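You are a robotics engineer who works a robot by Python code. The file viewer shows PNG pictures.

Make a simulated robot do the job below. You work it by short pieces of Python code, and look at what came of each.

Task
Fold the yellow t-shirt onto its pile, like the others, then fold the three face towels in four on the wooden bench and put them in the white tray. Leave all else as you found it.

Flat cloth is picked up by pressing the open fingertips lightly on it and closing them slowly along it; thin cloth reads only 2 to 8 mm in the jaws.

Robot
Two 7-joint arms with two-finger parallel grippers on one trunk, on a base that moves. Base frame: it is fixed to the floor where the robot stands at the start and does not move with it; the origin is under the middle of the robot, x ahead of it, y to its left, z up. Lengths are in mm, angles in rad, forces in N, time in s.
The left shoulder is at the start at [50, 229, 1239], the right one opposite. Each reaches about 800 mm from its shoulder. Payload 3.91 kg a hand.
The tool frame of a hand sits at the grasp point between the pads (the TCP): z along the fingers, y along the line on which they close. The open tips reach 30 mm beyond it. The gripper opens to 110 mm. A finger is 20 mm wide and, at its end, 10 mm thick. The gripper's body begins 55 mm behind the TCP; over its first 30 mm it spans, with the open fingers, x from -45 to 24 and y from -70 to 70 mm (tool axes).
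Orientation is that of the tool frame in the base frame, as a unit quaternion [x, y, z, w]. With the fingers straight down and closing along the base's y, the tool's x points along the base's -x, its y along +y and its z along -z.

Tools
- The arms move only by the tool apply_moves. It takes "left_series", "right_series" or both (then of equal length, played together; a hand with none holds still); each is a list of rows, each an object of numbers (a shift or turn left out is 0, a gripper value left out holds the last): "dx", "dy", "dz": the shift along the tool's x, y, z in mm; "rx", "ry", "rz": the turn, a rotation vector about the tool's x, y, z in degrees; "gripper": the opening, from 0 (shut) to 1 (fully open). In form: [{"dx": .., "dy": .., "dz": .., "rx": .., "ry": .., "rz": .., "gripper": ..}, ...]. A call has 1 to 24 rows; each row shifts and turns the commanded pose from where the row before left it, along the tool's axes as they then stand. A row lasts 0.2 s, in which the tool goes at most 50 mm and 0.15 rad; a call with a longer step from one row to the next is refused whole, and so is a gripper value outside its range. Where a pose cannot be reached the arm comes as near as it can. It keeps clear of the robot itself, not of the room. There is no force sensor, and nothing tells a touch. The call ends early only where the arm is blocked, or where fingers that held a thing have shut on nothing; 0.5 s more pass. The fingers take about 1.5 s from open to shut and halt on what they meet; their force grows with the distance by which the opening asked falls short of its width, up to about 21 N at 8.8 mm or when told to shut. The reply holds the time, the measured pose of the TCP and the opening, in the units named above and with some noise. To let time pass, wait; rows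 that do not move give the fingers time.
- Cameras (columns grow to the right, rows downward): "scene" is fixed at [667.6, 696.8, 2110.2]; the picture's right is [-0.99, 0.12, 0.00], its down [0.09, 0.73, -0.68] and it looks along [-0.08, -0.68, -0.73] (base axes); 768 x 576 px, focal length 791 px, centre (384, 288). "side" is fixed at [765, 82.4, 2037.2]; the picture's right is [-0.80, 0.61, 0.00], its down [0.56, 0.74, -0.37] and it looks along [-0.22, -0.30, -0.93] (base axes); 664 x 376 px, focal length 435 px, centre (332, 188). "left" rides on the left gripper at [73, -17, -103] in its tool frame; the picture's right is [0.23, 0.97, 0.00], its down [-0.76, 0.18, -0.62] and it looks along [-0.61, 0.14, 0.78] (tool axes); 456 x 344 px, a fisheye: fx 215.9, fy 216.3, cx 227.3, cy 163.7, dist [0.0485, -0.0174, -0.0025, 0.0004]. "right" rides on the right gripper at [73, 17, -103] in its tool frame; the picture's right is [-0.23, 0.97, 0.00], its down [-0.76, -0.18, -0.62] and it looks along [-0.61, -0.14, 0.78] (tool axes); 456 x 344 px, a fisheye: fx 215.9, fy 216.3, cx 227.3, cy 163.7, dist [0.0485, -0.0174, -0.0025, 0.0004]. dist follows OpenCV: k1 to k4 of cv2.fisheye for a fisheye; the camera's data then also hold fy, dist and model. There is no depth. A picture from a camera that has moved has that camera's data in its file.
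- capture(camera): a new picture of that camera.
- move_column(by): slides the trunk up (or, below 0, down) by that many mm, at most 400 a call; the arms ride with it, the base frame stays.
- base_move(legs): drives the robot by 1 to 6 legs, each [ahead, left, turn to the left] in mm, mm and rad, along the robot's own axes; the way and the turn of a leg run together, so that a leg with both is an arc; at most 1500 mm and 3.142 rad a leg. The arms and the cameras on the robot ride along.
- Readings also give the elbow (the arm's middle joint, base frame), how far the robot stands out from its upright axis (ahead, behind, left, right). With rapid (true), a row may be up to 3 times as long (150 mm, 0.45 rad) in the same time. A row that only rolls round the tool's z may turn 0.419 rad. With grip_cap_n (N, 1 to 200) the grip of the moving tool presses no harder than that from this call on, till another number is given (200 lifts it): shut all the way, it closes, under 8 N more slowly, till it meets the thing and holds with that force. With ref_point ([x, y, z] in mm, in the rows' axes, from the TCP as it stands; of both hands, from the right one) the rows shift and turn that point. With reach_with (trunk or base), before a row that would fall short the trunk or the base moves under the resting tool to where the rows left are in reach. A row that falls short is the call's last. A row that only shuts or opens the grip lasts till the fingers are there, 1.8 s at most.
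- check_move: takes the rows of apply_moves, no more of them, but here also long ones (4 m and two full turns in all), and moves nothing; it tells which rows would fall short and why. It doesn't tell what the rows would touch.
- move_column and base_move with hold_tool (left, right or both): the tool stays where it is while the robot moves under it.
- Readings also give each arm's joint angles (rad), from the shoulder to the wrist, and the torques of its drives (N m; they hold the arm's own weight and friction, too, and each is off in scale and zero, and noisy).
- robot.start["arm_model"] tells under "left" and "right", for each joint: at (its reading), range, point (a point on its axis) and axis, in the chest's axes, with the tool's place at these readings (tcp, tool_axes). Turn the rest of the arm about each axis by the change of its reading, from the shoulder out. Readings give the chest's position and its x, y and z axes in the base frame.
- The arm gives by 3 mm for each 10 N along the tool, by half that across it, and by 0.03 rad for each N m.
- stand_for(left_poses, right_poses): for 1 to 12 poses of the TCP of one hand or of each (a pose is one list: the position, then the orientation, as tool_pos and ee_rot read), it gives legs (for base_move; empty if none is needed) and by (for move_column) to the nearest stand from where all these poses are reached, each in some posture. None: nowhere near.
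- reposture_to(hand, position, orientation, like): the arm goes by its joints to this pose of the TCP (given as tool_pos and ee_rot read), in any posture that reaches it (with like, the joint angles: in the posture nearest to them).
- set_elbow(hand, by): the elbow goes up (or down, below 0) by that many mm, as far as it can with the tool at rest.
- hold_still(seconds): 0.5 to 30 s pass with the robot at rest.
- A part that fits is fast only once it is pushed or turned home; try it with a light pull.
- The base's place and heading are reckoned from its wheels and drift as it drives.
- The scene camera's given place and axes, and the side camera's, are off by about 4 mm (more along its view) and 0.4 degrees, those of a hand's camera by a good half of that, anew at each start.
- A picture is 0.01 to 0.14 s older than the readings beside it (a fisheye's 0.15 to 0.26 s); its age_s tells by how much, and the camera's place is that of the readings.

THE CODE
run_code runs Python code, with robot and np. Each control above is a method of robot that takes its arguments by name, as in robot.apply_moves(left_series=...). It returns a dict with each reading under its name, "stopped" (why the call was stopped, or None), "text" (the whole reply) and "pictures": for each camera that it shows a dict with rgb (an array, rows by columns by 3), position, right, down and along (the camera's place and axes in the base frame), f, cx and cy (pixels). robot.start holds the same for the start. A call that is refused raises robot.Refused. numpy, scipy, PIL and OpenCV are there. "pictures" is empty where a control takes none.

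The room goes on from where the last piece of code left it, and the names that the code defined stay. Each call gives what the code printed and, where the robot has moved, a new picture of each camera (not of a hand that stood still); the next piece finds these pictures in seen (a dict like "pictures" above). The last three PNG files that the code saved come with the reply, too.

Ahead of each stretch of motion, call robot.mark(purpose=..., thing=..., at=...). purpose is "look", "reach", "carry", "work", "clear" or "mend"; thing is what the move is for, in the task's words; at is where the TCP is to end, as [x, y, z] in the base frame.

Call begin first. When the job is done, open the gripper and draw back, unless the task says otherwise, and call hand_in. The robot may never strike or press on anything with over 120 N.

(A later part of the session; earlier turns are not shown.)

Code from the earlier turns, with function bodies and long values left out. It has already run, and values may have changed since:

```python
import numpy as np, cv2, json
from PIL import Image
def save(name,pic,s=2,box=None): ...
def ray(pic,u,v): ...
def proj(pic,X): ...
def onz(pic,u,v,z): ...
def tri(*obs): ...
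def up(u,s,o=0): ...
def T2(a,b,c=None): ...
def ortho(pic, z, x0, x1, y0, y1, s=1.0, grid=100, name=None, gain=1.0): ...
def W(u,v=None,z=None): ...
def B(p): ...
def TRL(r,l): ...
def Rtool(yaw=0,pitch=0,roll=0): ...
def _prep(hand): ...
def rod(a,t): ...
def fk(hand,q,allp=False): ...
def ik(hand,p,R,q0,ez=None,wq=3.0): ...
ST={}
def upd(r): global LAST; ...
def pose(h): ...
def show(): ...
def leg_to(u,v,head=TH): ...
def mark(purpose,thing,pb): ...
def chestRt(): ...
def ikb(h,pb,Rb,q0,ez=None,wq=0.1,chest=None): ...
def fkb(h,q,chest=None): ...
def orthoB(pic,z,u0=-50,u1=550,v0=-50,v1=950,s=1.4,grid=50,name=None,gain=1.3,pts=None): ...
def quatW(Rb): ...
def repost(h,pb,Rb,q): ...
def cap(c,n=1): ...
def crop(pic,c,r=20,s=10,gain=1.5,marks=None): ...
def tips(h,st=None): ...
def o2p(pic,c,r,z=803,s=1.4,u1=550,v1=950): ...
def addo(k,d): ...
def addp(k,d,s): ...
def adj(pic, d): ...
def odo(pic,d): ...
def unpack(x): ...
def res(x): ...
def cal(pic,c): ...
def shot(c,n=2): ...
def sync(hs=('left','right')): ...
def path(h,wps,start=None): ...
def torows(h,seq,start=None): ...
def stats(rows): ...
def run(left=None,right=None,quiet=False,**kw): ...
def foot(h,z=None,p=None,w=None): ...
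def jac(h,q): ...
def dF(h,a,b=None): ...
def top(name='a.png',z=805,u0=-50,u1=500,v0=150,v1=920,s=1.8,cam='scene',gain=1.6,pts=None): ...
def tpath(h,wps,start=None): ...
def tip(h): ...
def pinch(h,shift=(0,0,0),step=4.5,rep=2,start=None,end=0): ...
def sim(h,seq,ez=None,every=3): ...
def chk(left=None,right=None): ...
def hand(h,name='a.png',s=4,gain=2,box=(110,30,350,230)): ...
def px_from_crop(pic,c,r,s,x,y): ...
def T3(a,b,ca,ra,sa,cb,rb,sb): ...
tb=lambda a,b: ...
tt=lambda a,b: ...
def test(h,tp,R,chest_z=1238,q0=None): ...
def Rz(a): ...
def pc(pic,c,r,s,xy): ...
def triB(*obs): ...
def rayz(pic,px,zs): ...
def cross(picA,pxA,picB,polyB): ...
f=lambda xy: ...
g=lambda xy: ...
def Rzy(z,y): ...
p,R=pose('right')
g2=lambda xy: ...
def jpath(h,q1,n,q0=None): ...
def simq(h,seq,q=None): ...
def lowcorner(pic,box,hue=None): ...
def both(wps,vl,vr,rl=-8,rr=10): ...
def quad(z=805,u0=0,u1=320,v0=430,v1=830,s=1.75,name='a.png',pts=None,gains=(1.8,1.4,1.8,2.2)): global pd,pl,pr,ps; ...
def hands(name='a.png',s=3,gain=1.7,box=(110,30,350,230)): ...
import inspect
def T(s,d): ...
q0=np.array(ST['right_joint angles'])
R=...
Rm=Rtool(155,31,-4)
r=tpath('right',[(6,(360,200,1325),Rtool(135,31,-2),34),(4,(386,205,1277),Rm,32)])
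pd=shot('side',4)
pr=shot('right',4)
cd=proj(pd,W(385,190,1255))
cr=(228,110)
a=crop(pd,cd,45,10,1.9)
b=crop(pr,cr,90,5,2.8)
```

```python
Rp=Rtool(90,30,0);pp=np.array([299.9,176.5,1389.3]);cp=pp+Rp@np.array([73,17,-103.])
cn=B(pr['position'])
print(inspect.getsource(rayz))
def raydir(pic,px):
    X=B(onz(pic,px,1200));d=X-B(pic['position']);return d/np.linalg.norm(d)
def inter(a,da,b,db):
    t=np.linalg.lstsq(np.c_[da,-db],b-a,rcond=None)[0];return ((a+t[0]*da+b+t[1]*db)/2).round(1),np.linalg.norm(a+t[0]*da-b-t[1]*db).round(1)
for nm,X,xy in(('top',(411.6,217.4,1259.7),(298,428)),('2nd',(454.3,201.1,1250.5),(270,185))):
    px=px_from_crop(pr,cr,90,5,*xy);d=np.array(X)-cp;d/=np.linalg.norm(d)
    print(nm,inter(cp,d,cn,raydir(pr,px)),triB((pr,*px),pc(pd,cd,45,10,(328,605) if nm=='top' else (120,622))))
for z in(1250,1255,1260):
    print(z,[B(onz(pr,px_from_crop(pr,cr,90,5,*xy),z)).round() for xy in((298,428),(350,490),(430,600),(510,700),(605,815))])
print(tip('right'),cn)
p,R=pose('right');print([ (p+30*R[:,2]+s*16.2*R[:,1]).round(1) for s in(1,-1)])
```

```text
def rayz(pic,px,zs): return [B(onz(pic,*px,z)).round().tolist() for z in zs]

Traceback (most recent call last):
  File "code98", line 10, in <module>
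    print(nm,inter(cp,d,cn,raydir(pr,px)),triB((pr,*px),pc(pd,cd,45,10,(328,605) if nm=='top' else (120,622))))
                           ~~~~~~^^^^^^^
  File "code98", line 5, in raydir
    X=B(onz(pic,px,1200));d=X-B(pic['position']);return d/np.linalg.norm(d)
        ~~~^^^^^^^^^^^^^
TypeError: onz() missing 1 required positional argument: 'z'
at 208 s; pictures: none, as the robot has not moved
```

```python
def raydir(pic,px):
    X=B(onz(pic,*px,700));d=X-B(pic['position']);return d/np.linalg.norm(d)
for nm,X,xy in(('top',(411.6,217.4,1259.7),(298,428)),('2nd',(454.3,201.1,1250.5),(270,185))):
    px=px_from_crop(pr,cr,90,5,*xy);d=np.array(X)-cp;d/=np.linalg.norm(d)
    print(nm,inter(cp,d,cn,raydir(pr,px)),triB((pr,*px),pc(pd,cd,45,10,(328,605) if nm=='top' else (120,622))))
for z in(1250,1255,1260):
    print(z,[B(onz(pr,*px_from_crop(pr,cr,90,5,*xy),z)).round() for xy in((298,428),(350,490),(430,600),(510,700),(605,815))])
print(tip('right'),cn)
p,R=pose('right');print([ (p+30*R[:,2]+s*16.2*R[:,1]).round(1) for s in(1,-1)])
print([proj(pr,W(p+30*R[:,2]+s*16.2*R[:,1]+10*R[:,0]))*5-np.array([cr[0]-90,cr[1]-90])*5 for s in(1,-1)])
```

```text
top (array([ 418.3,  219.9, 1252.3]), np.float64(3.1)) (array([ 415.3,  216.5, 1258. ]), [1.8, 1.8])
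2nd (array([ 460.2,  202.1, 1245.5]), np.float64(2.9)) (array([ 456.8,  200.1, 1250. ]), [1.6, 1.6])
1250 [array([ 420.,  219., 1250.]), array([ 405.,  217., 1250.]), array([ 383.,  216., 1250.]), array([ 362.,  213., 1250.]), array([ 337.,  210., 1250.])]
1255 [array([ 418.,  218., 1255.]), array([ 404.,  216., 1255.]), array([ 382.,  214., 1255.]), array([ 362.,  212., 1255.]), array([ 338.,  208., 1255.])]
1260 [array([ 417.,  216., 1260.]), array([ 403.,  214., 1260.]), array([ 382.,  213., 1260.]), array([ 362.,  210., 1260.]), array([ 339.,  207., 1260.])]
[ 385.5  206.  1274.3] [ 368.815  168.144 1421.86 ]
[array([ 379.7,  191.1, 1271.8]), array([ 391.4,  220.9, 1276.8])]
[array([525.934, 472.663]), array([296.171, 521.61 ])]
at 208 s; pictures: none, as the robot has not moved
```

```python
Rm=Rtool(167,30,-3)
r=tpath('right',[(4,(395,205,1251),Rm,32)])
chk(right=r);run(right=r)
pd=shot('side',4);pr=shot('right',4)
a=crop(pd,cd,45,10,1.9);b=crop(pr,cr,90,5,2.8)
Image.fromarray(np.hstack([a,b])).save('a.png')
```

```text
right 4 (np.float64(6.8), np.float64(0.05))
every row is in reach
right at [ 378.2  208.  1277.8] err [-1.8  1.6  0.9] rot [-0.002 -0.007 -0.001] open 32.2 elb [  12.  195. 1312.] q [ 1.87  0.75 -1.37  0.9   1.36 -1.5  -2.8 ] tq [11.76, -1.31, 2.76, 0.96, -0.1, 0.44, -0.01]
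t 209.6 chest [-268.  620. 1238.]
at 210 s; pictures: scene, right, side, a.png
```

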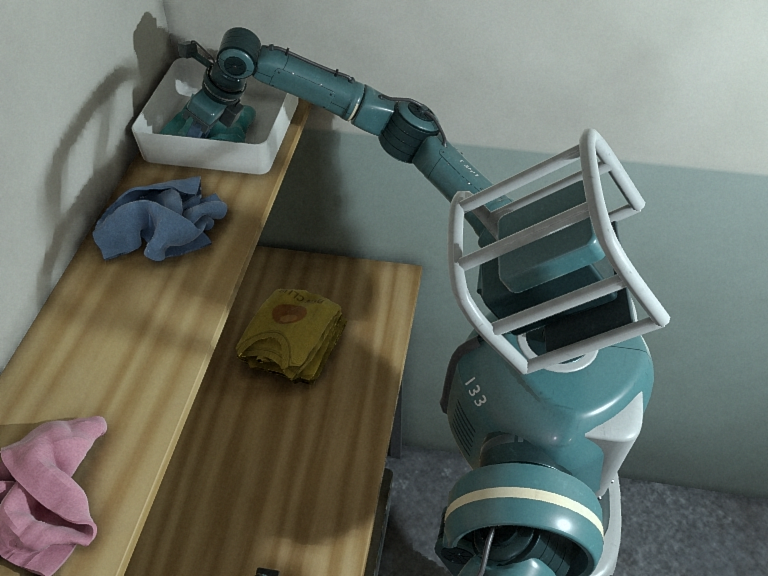

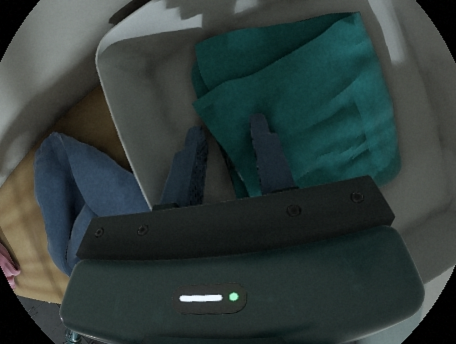

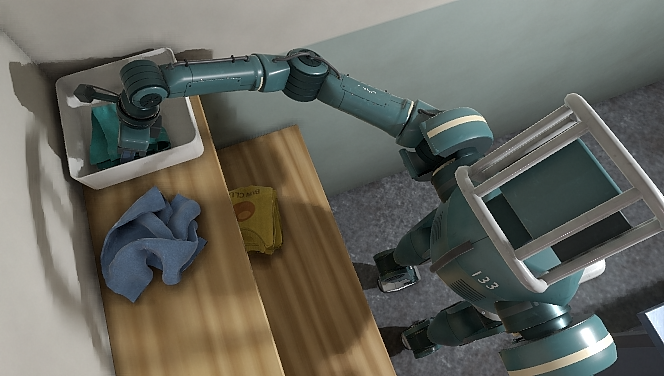

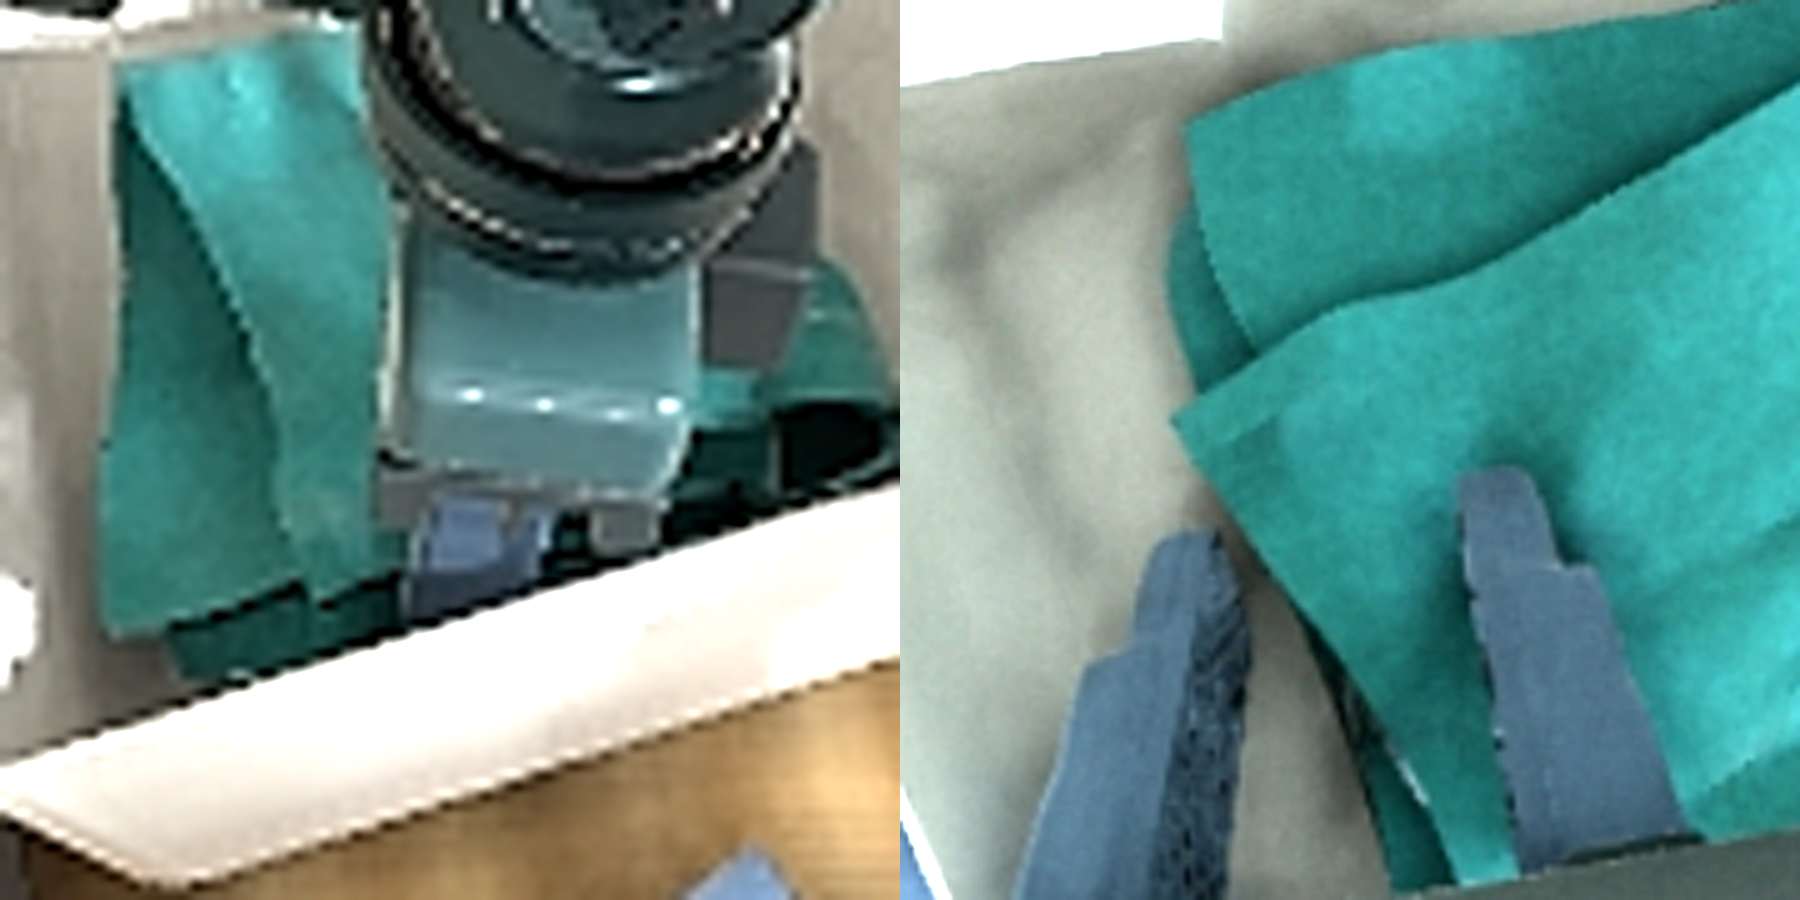

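```python
r=tpath('right',[(1,(395,205,1248.5),Rm,32)])
r+=pinch('right',(0,2,0),step=6,rep=2,start=r[-1])
run(right=r)
pd=shot('side',4);pr=shot('right',4)
a=crop(pd,cd,45,10,1.9);b=crop(pr,cr,90,5,2.8)
Image.fromarray(np.hstack([a,b])).save('a.png')
```

```text
right at [ 378.7  208.9 1276.4] err [-1.3  0.5  2. ] rot [-0.006 -0.007 -0.002] open 8.9 elb [  12.  195. 1311.] q [ 1.86  0.74 -1.37  0.9   1.36 -1.5  -2.79] tq [10.7, -2.82, 2.56, 1.17, 0.49, 0.01, 0.09]
t 213.4 chest [-268.  620. 1238.]
at 213 s; pictures: scene, right, side, a.png
```

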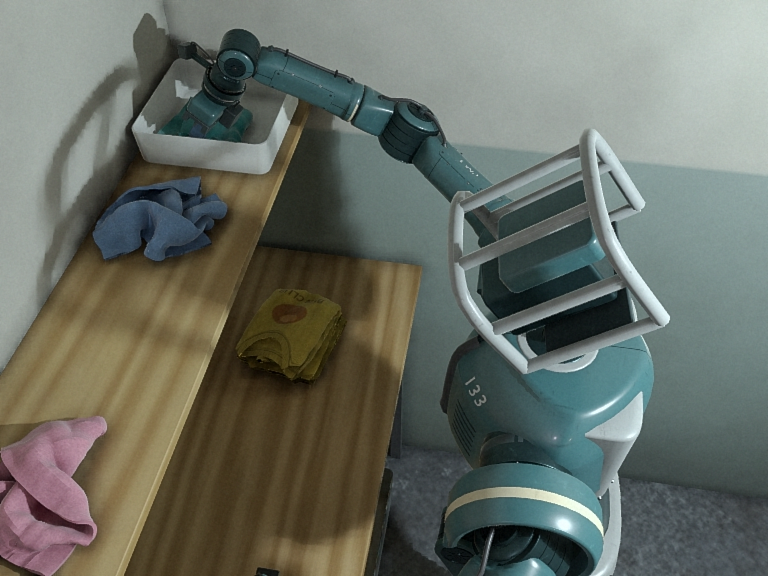

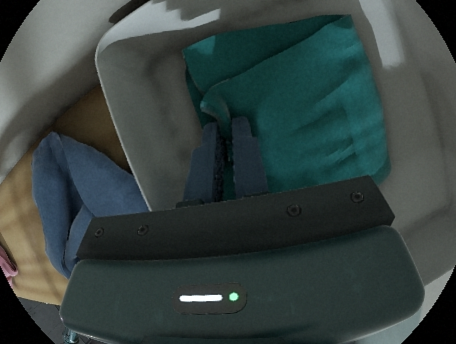

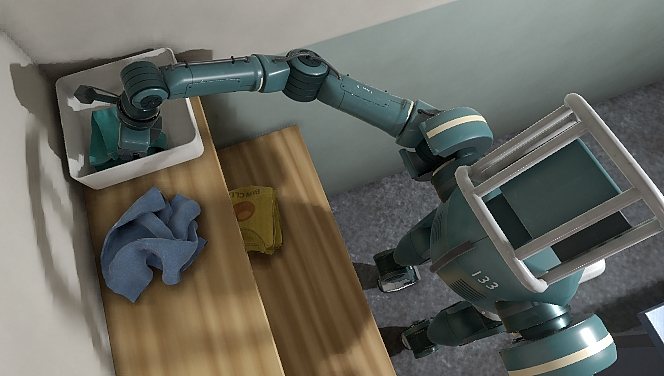

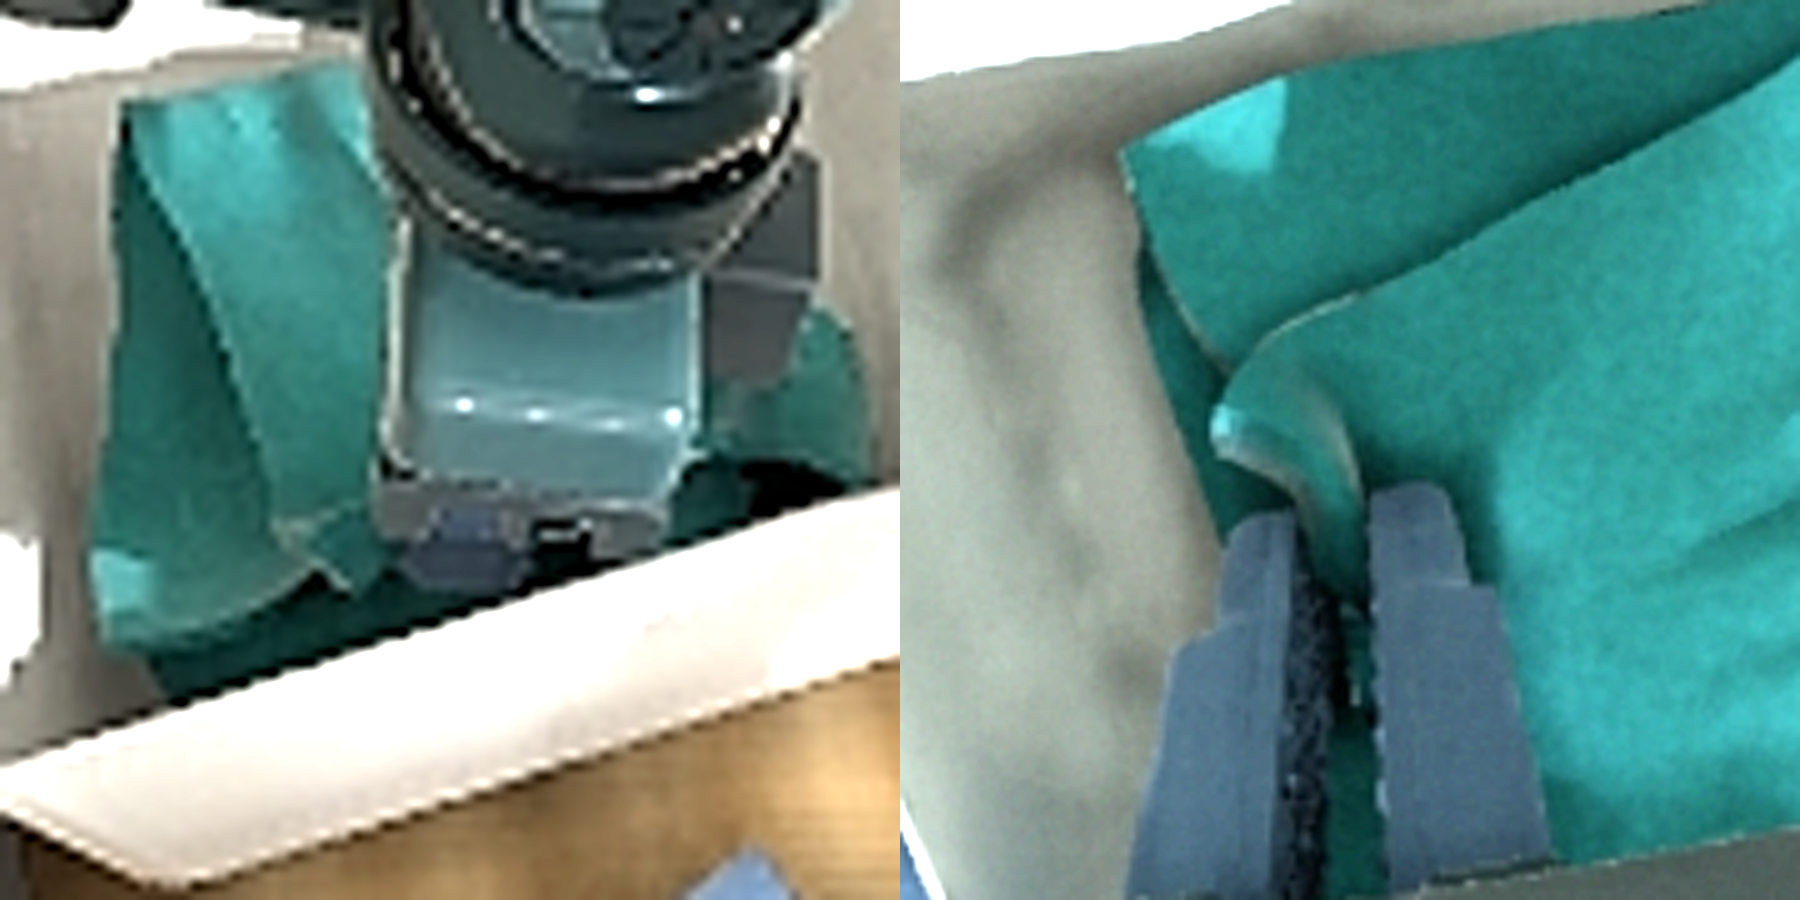

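```python
r=tpath('right',[(3,(399,205,1268),Rm,0)])
run(right=r)
ps=shot('scene',4);pd=shot('side',4);pr=shot('right',4)
a=crop(pd,cd,45,10,1.9);b=crop(pr,cr,90,5,2.8)
Image.fromarray(np.hstack([a,b])).save('a.png')
```

```text
right at [ 383.9  207.5 1292.4] err [-0.1  1.2 -1.5] rot [-0.003  0.001 -0.006] open 5.0 elb [  20.  209. 1322.] q [ 1.9   0.69 -1.36  0.79  1.35 -1.53 -2.84] tq [14.43, -2.7, 3.5, 1.2, 0.0, 0.52, 0.04]
t 214.6 chest [-268.  619. 1238.]
at 215 s; pictures: scene, right, side, a.png
```

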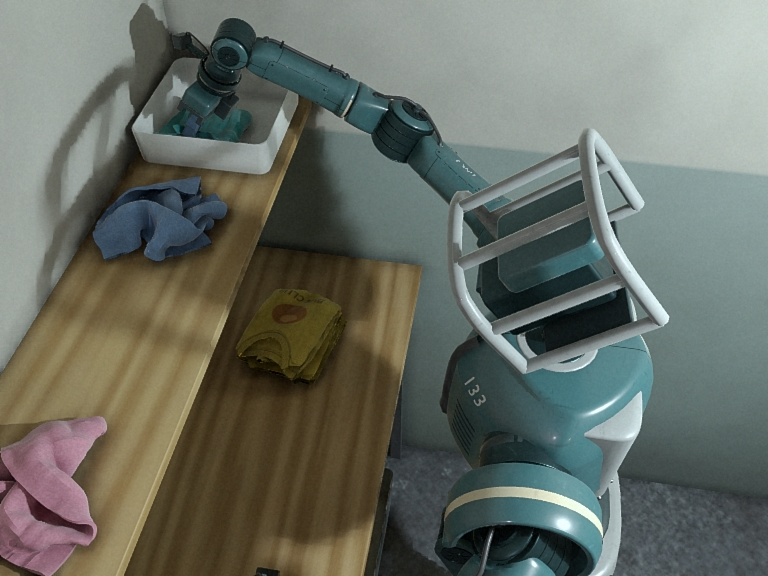

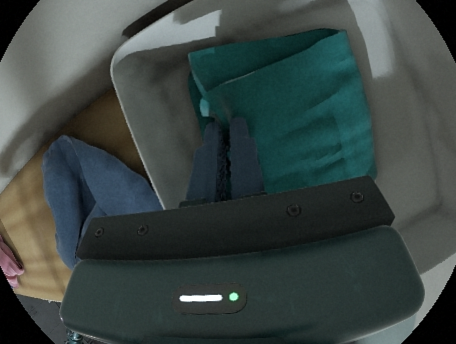

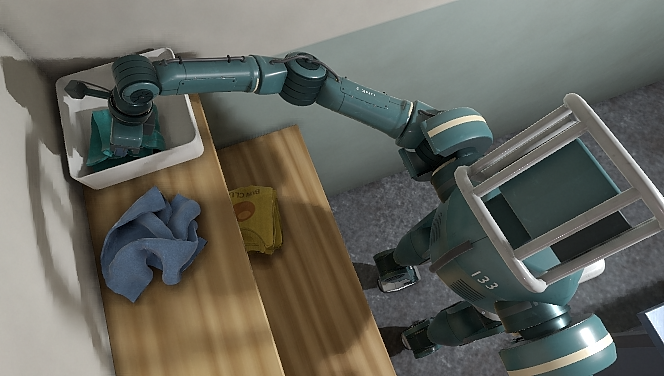

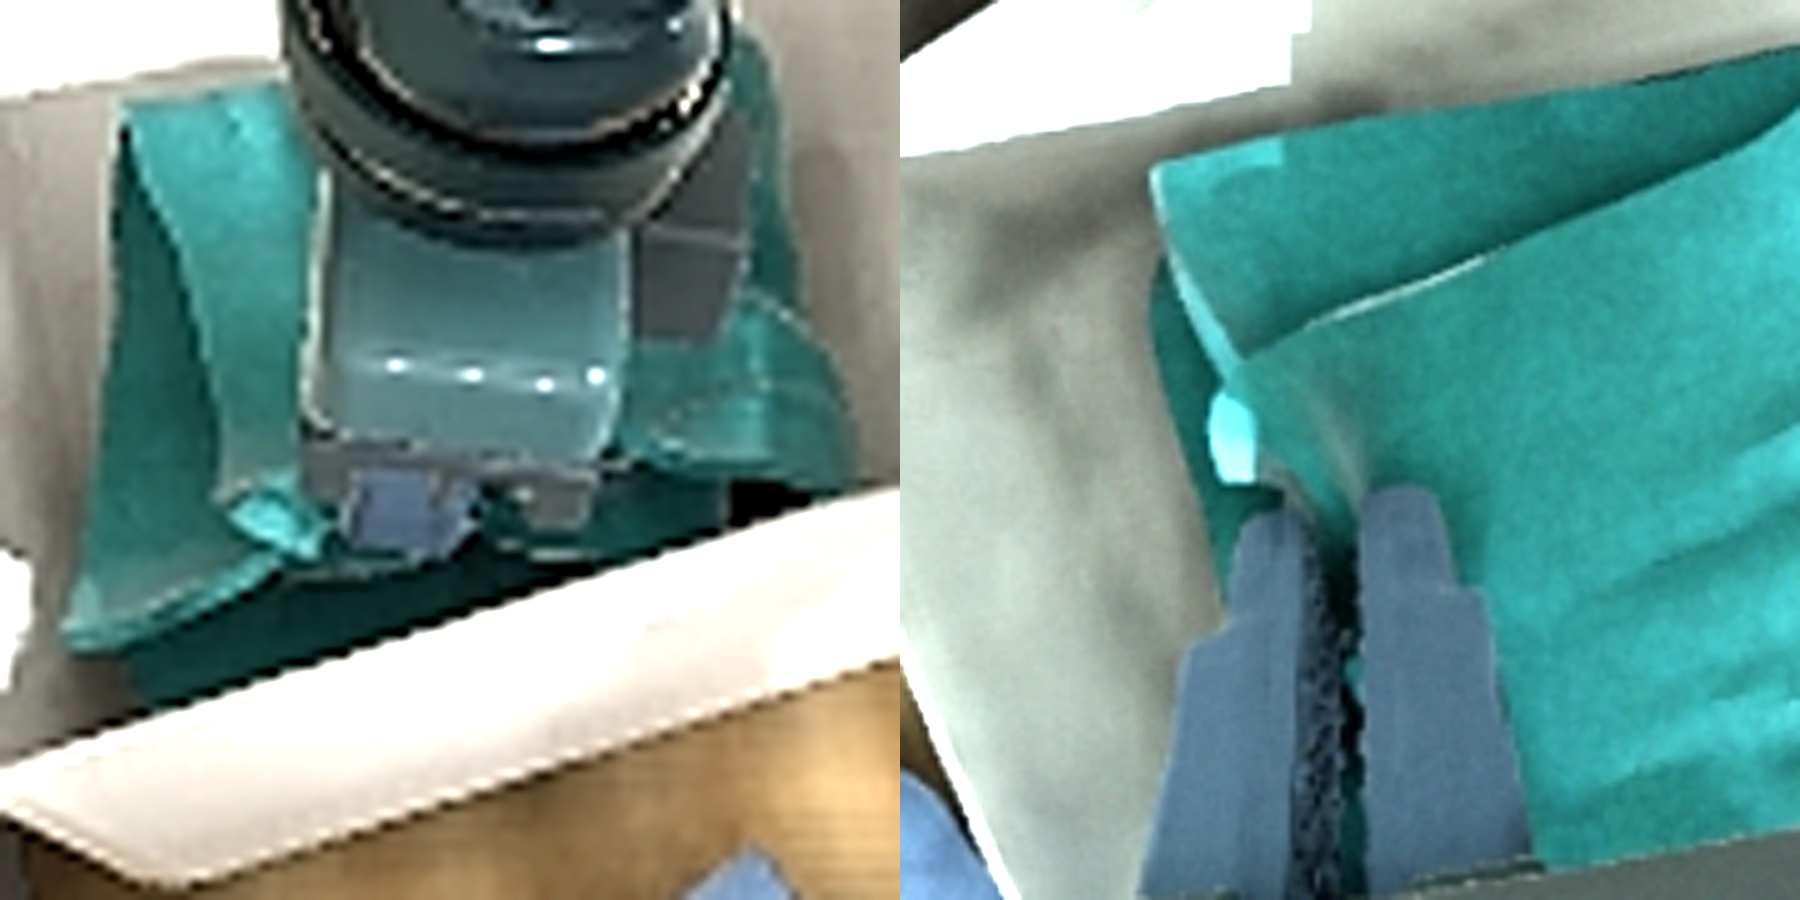

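```python
def T(s,d): return triB(pc(pd,cd,45,10,s),pc(pr,cr,90,5,(d[0]-900,d[1])))
print('2nd corner',T((62,635),(1152,168)))
print('2nd edge',T((262,575),(1225,365)))
print('top corner',T((315,555),(1240,485)))
cs=proj(ps,W(400,205,1262))
a=crop(ps,cs,40,11,2.0,proj(ps,[W(tip('right'))]));b=crop(pr,(220,110),55,8,3.2)
Image.fromarray(np.hstack([a,b])).save('a.png')
```

```text
2nd corner (array([ 462.7,  207.6, 1263.4]), [2.0, 2.0])
2nd edge (array([ 427.1,  208.4, 1262.9]), [4.4, 4.4])
top corner (array([ 411.7,  212.3, 1269.1]), [1.8, 1.8])
at 215 s; pictures: a.png
```

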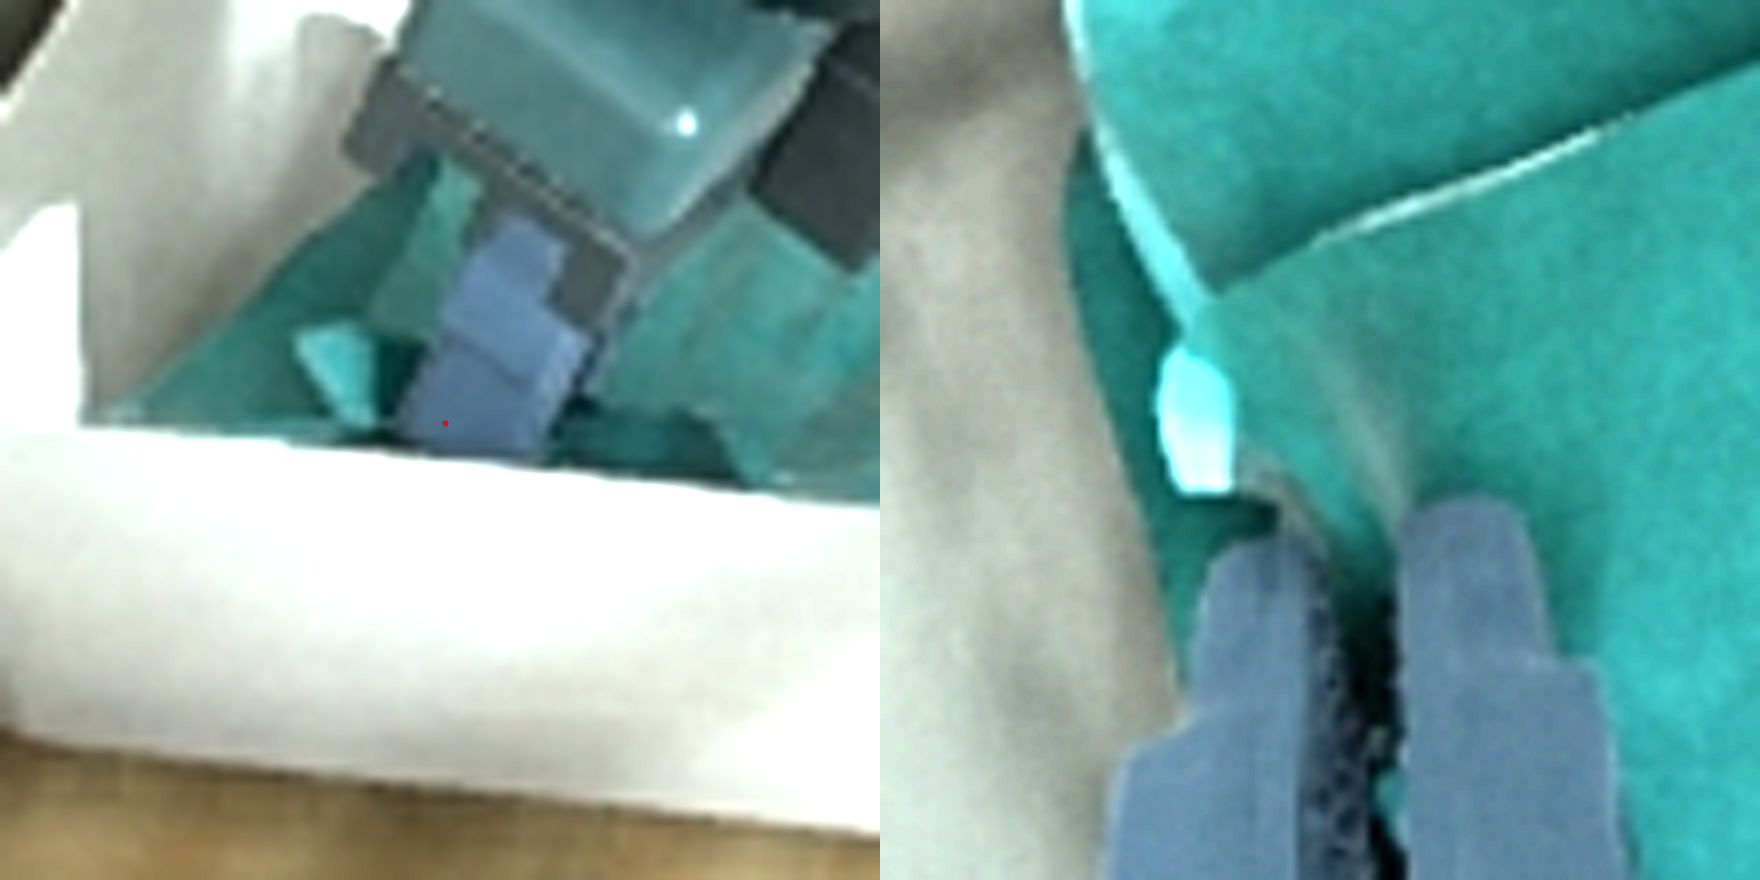

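```python
r=tpath('right',[(2,(395,206,1255.5),Rm,0),(2,(395,210,1255.5),Rm,14),(1,None,Rm,14)])
run(right=r)
ps=shot('scene',4);pd=shot('side',4);pr=shot('right',4)
a=crop(pd,cd,45,10,1.9);b=crop(pr,(220,110),56.25.__int__(),8,3.2)
Image.fromarray(np.hstack([a[:896],b])).save('a.png');print(tip('right'))
```

```text
right at [ 379.3  212.4 1280.6] err [-0.7  1.  -0.8] rot [-0.003 -0.003 -0.004] open 13.9 elb [  13.  197. 1317.] q [ 1.89  0.74 -1.4   0.89  1.38 -1.5  -2.79] tq [13.71, -2.79, 3.82, 0.66, 0.05, 0.26, 0.03]
t 215.8 chest [-268.  619. 1238.]
[ 394.4  210.9 1254.7]
at 216 s; pictures: scene, right, side, a.png
```

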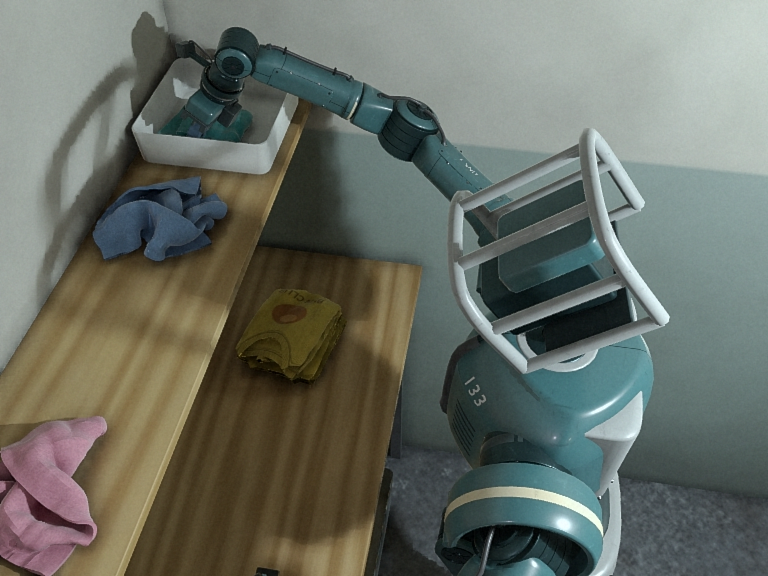

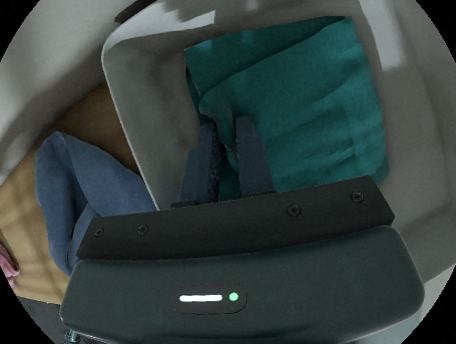

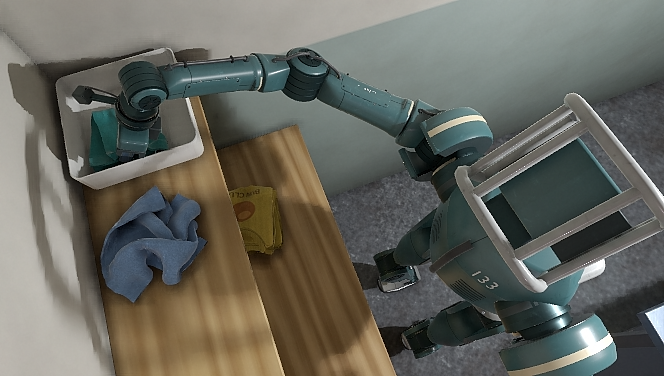

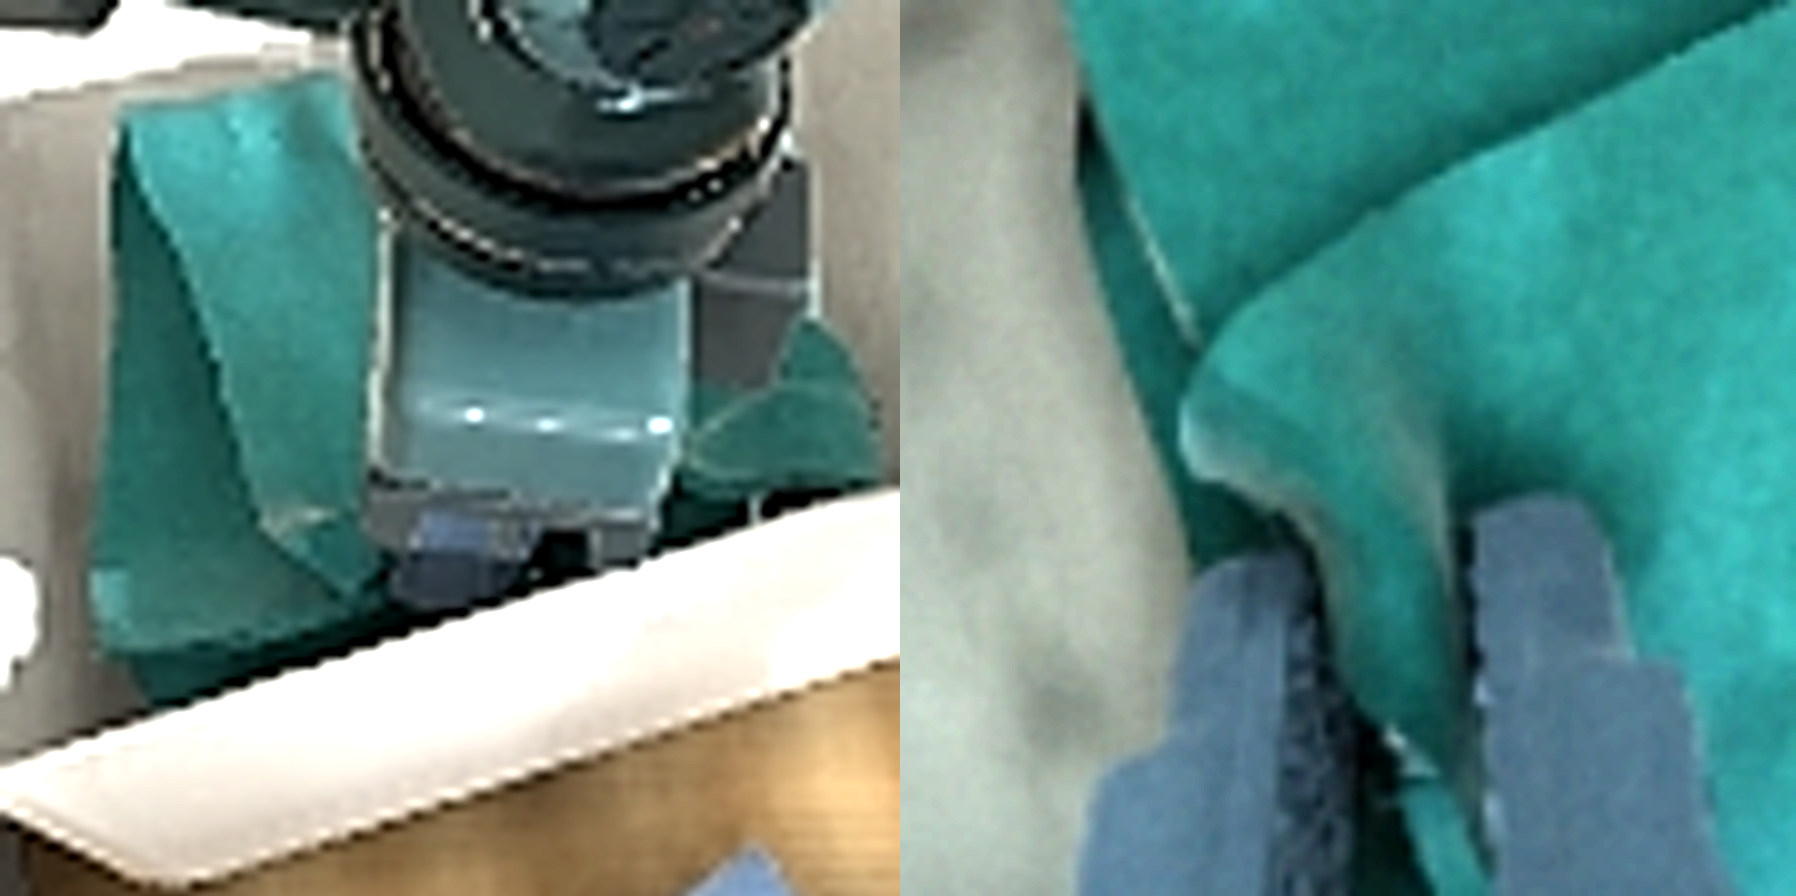

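```python
r=tpath('right',[(2,(395,211,1257.5),Rm,0),(2,None,Rm,0),(3,(404,209,1268),Rtool(164,30,-3),0)])
run(right=r)
ps=shot('scene',4);pd=shot('side',4);pr=shot('right',4)
a=crop(pd,cd,45,10,1.9);b=crop(pr,cr,90,5,2.8)
Image.fromarray(np.hstack([a,b])).save('a.png');print(tip('right'))
```

```text
right at [ 388.6  212.1 1291.9] err [-0.4  1.7 -2. ] rot [-0.002 -0.001 -0.   ] open 6.5 elb [  22.  214. 1326.] q [ 1.91  0.67 -1.4   0.77  1.38 -1.51 -2.8 ] tq [15.06, -1.96, 3.51, 1.33, -0.04, 0.45, 0.06]
t 222.3 chest [-268.  620. 1238.]
[ 403.6  210.7 1266. ]
at 222 s; pictures: scene, right, side, a.png
```

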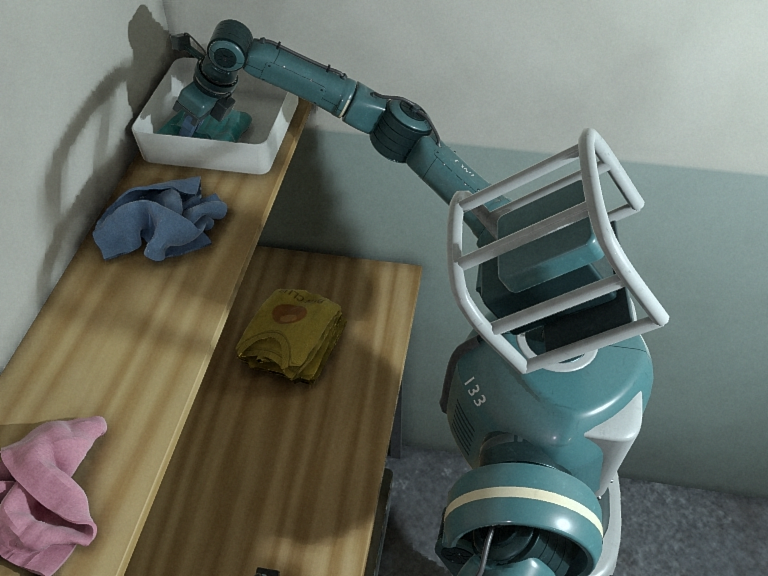

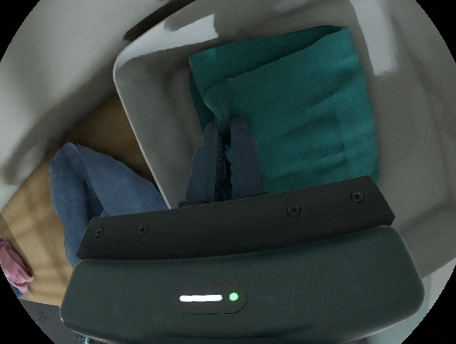

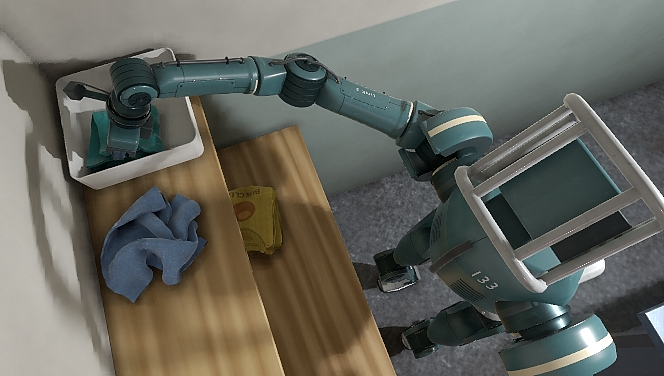

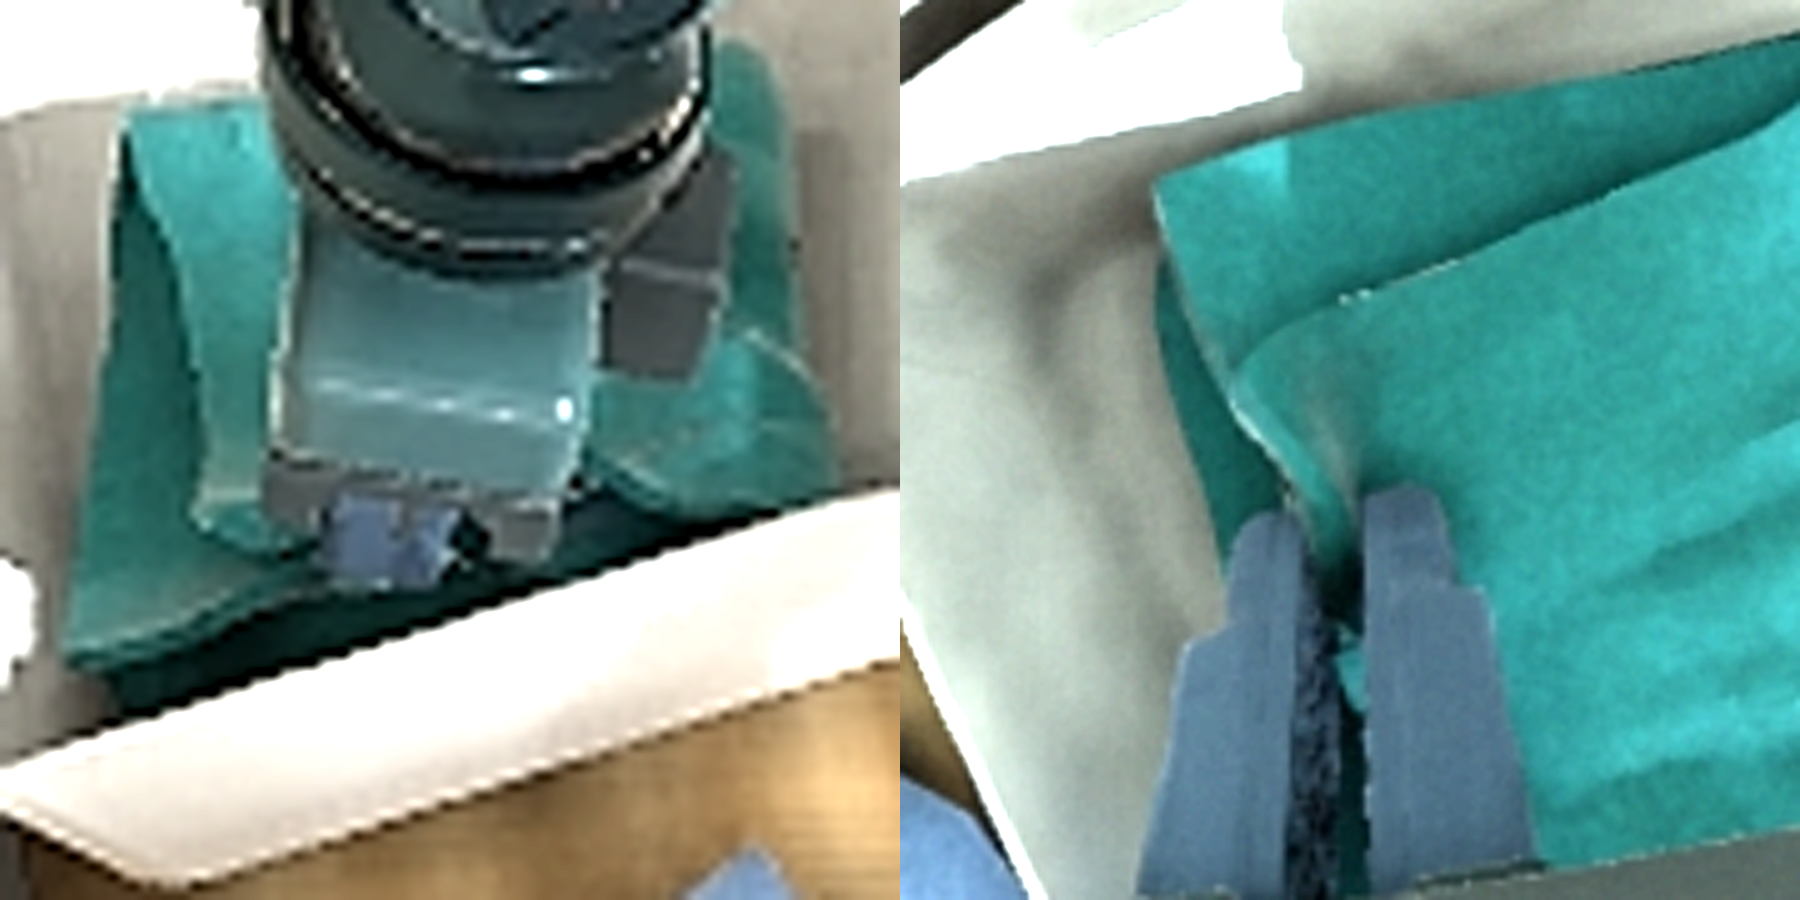

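```python
r=tpath('right',[(2,(393,208,1256),Rm,0),(3,(393,213,1257),Rm,30),(2,(391,208,1274),Rm,32),(2,(389,184,1272),Rm,32)])
run(right=r)
ps=shot('scene',4);pd=shot('side',4);pr=shot('right',4)
a=crop(pd,cd,45,10,1.9);b=crop(pr,cr,90,5,2.8)
Image.fromarray(np.hstack([a,b])).save('a.png');print(tip('right'))
```

```text
right at [ 374.1  186.2 1295.6] err [ 0.1  0.8 -2.3] rot [ 0.001 -0.001 -0.005] open 32.9 elb [  11.  199. 1323.] q [ 1.91  0.73 -1.37  0.79  1.37 -1.53 -2.88] tq [13.96, -2.02, 3.51, 1.5, -0.05, 0.55, 0.07]
t 224.6 chest [-268.  619. 1238.]
[ 389.1  184.8 1269.7]
at 225 s; pictures: scene, right, side, a.png
```

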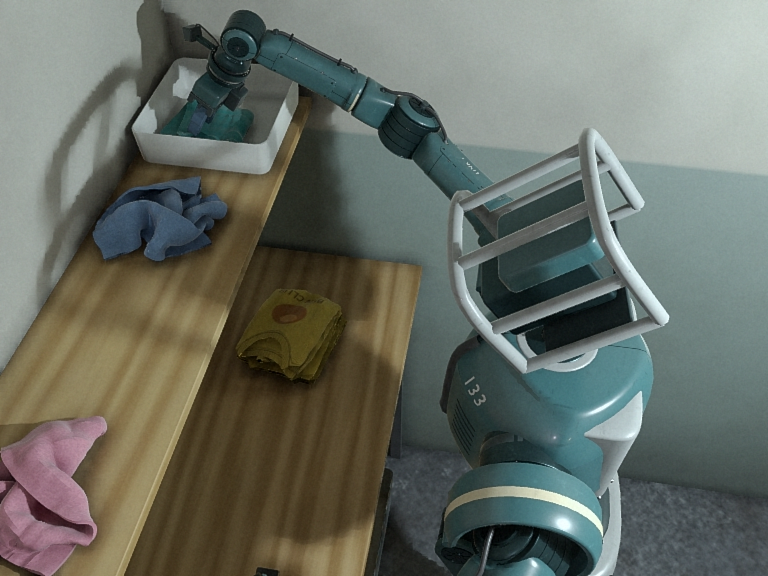

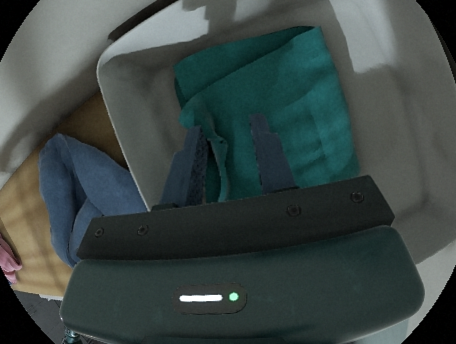

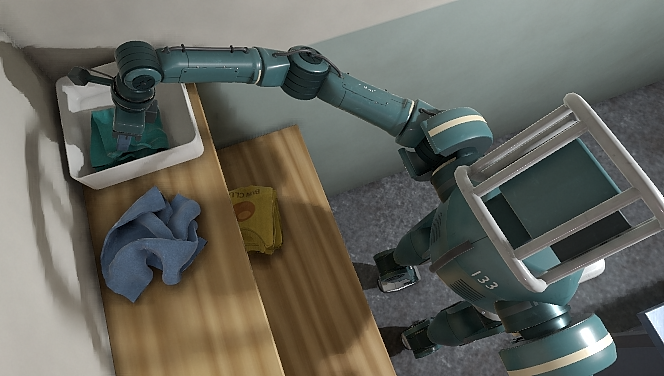

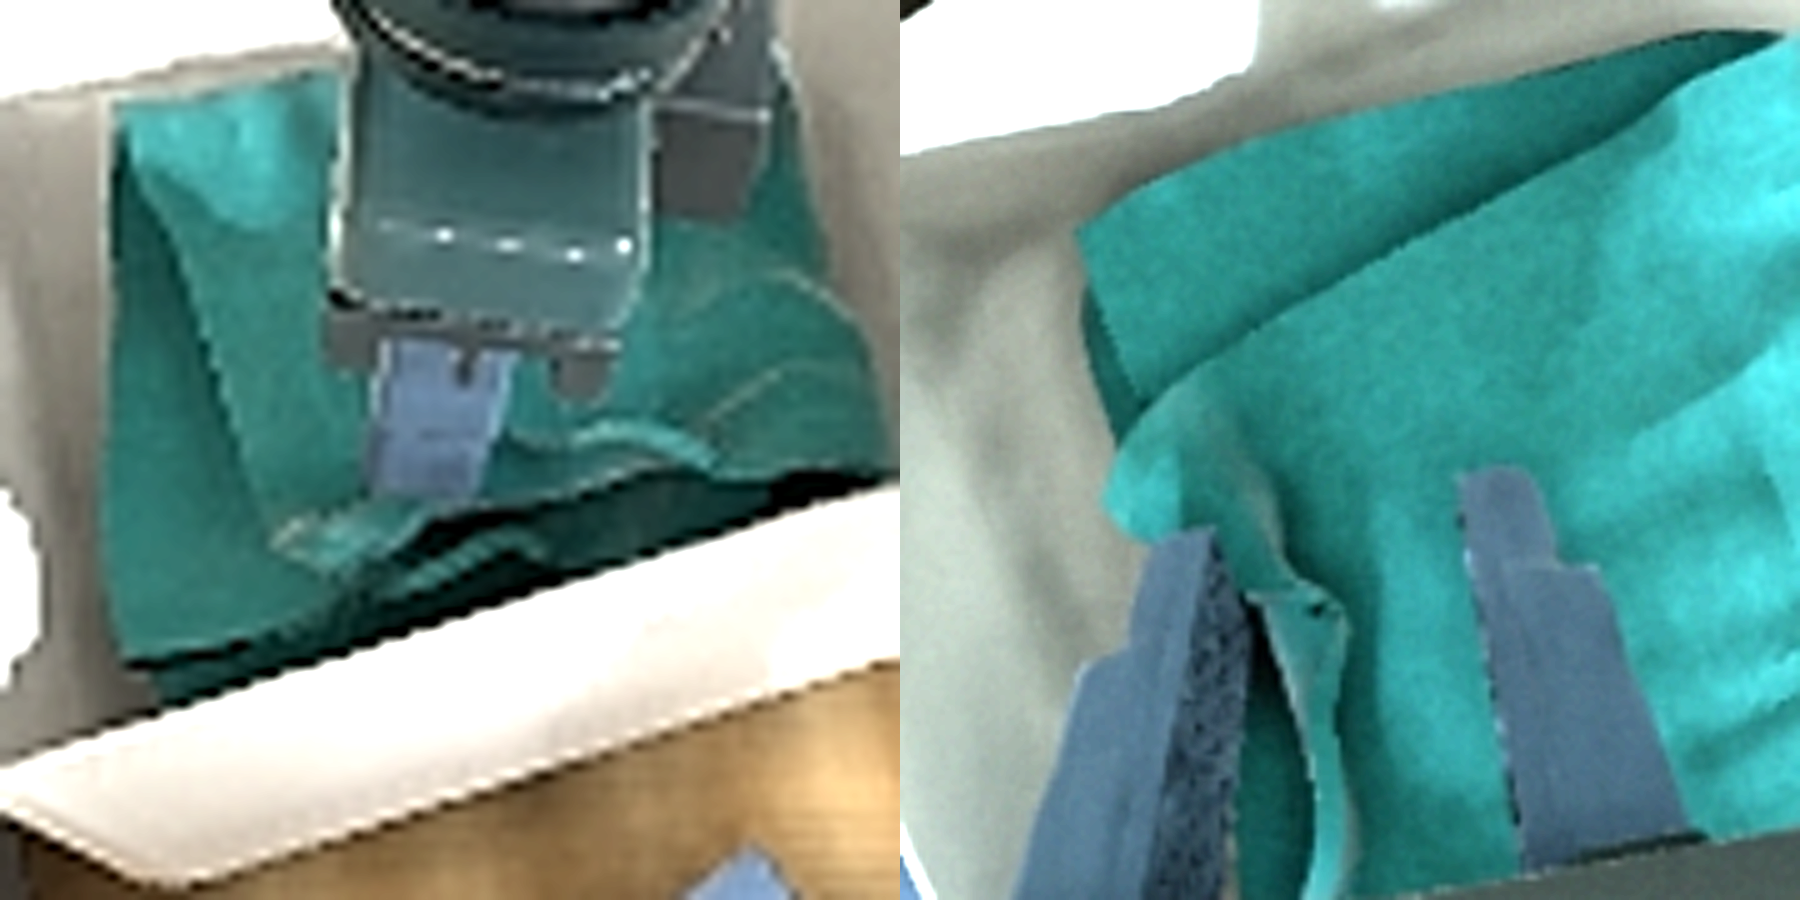

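```python
r=tpath('right',[(2,(389,188,1262),Rm,32)])
r+=pinch('right',(0,14,0),step=10,rep=2,start=r[-1])
run(right=r)
ps=shot('scene',4);pd=shot('side',4);pr=shot('right',4)
a=crop(pd,cd,45,10,1.9);b=crop(pr,cr,90,5,2.8)
Image.fromarray(np.hstack([a,b])).save('a.png');print(tip('right'))
```

```text
right at [ 373.4  204.8 1286.5] err [-0.6  1.4 -1.4] rot [-0.001 -0.003 -0.005] open 3.6 elb [  10.  194. 1316.] q [ 1.88  0.75 -1.37  0.89  1.36 -1.53 -2.8 ] tq [14.25, -2.74, 3.76, 0.99, -0.01, 0.47, 0.02]
t 226.9 chest [-268.  619. 1238.]
[ 388.4  203.3 1260.6]
at 227 s; pictures: scene, right, side, a.png
```

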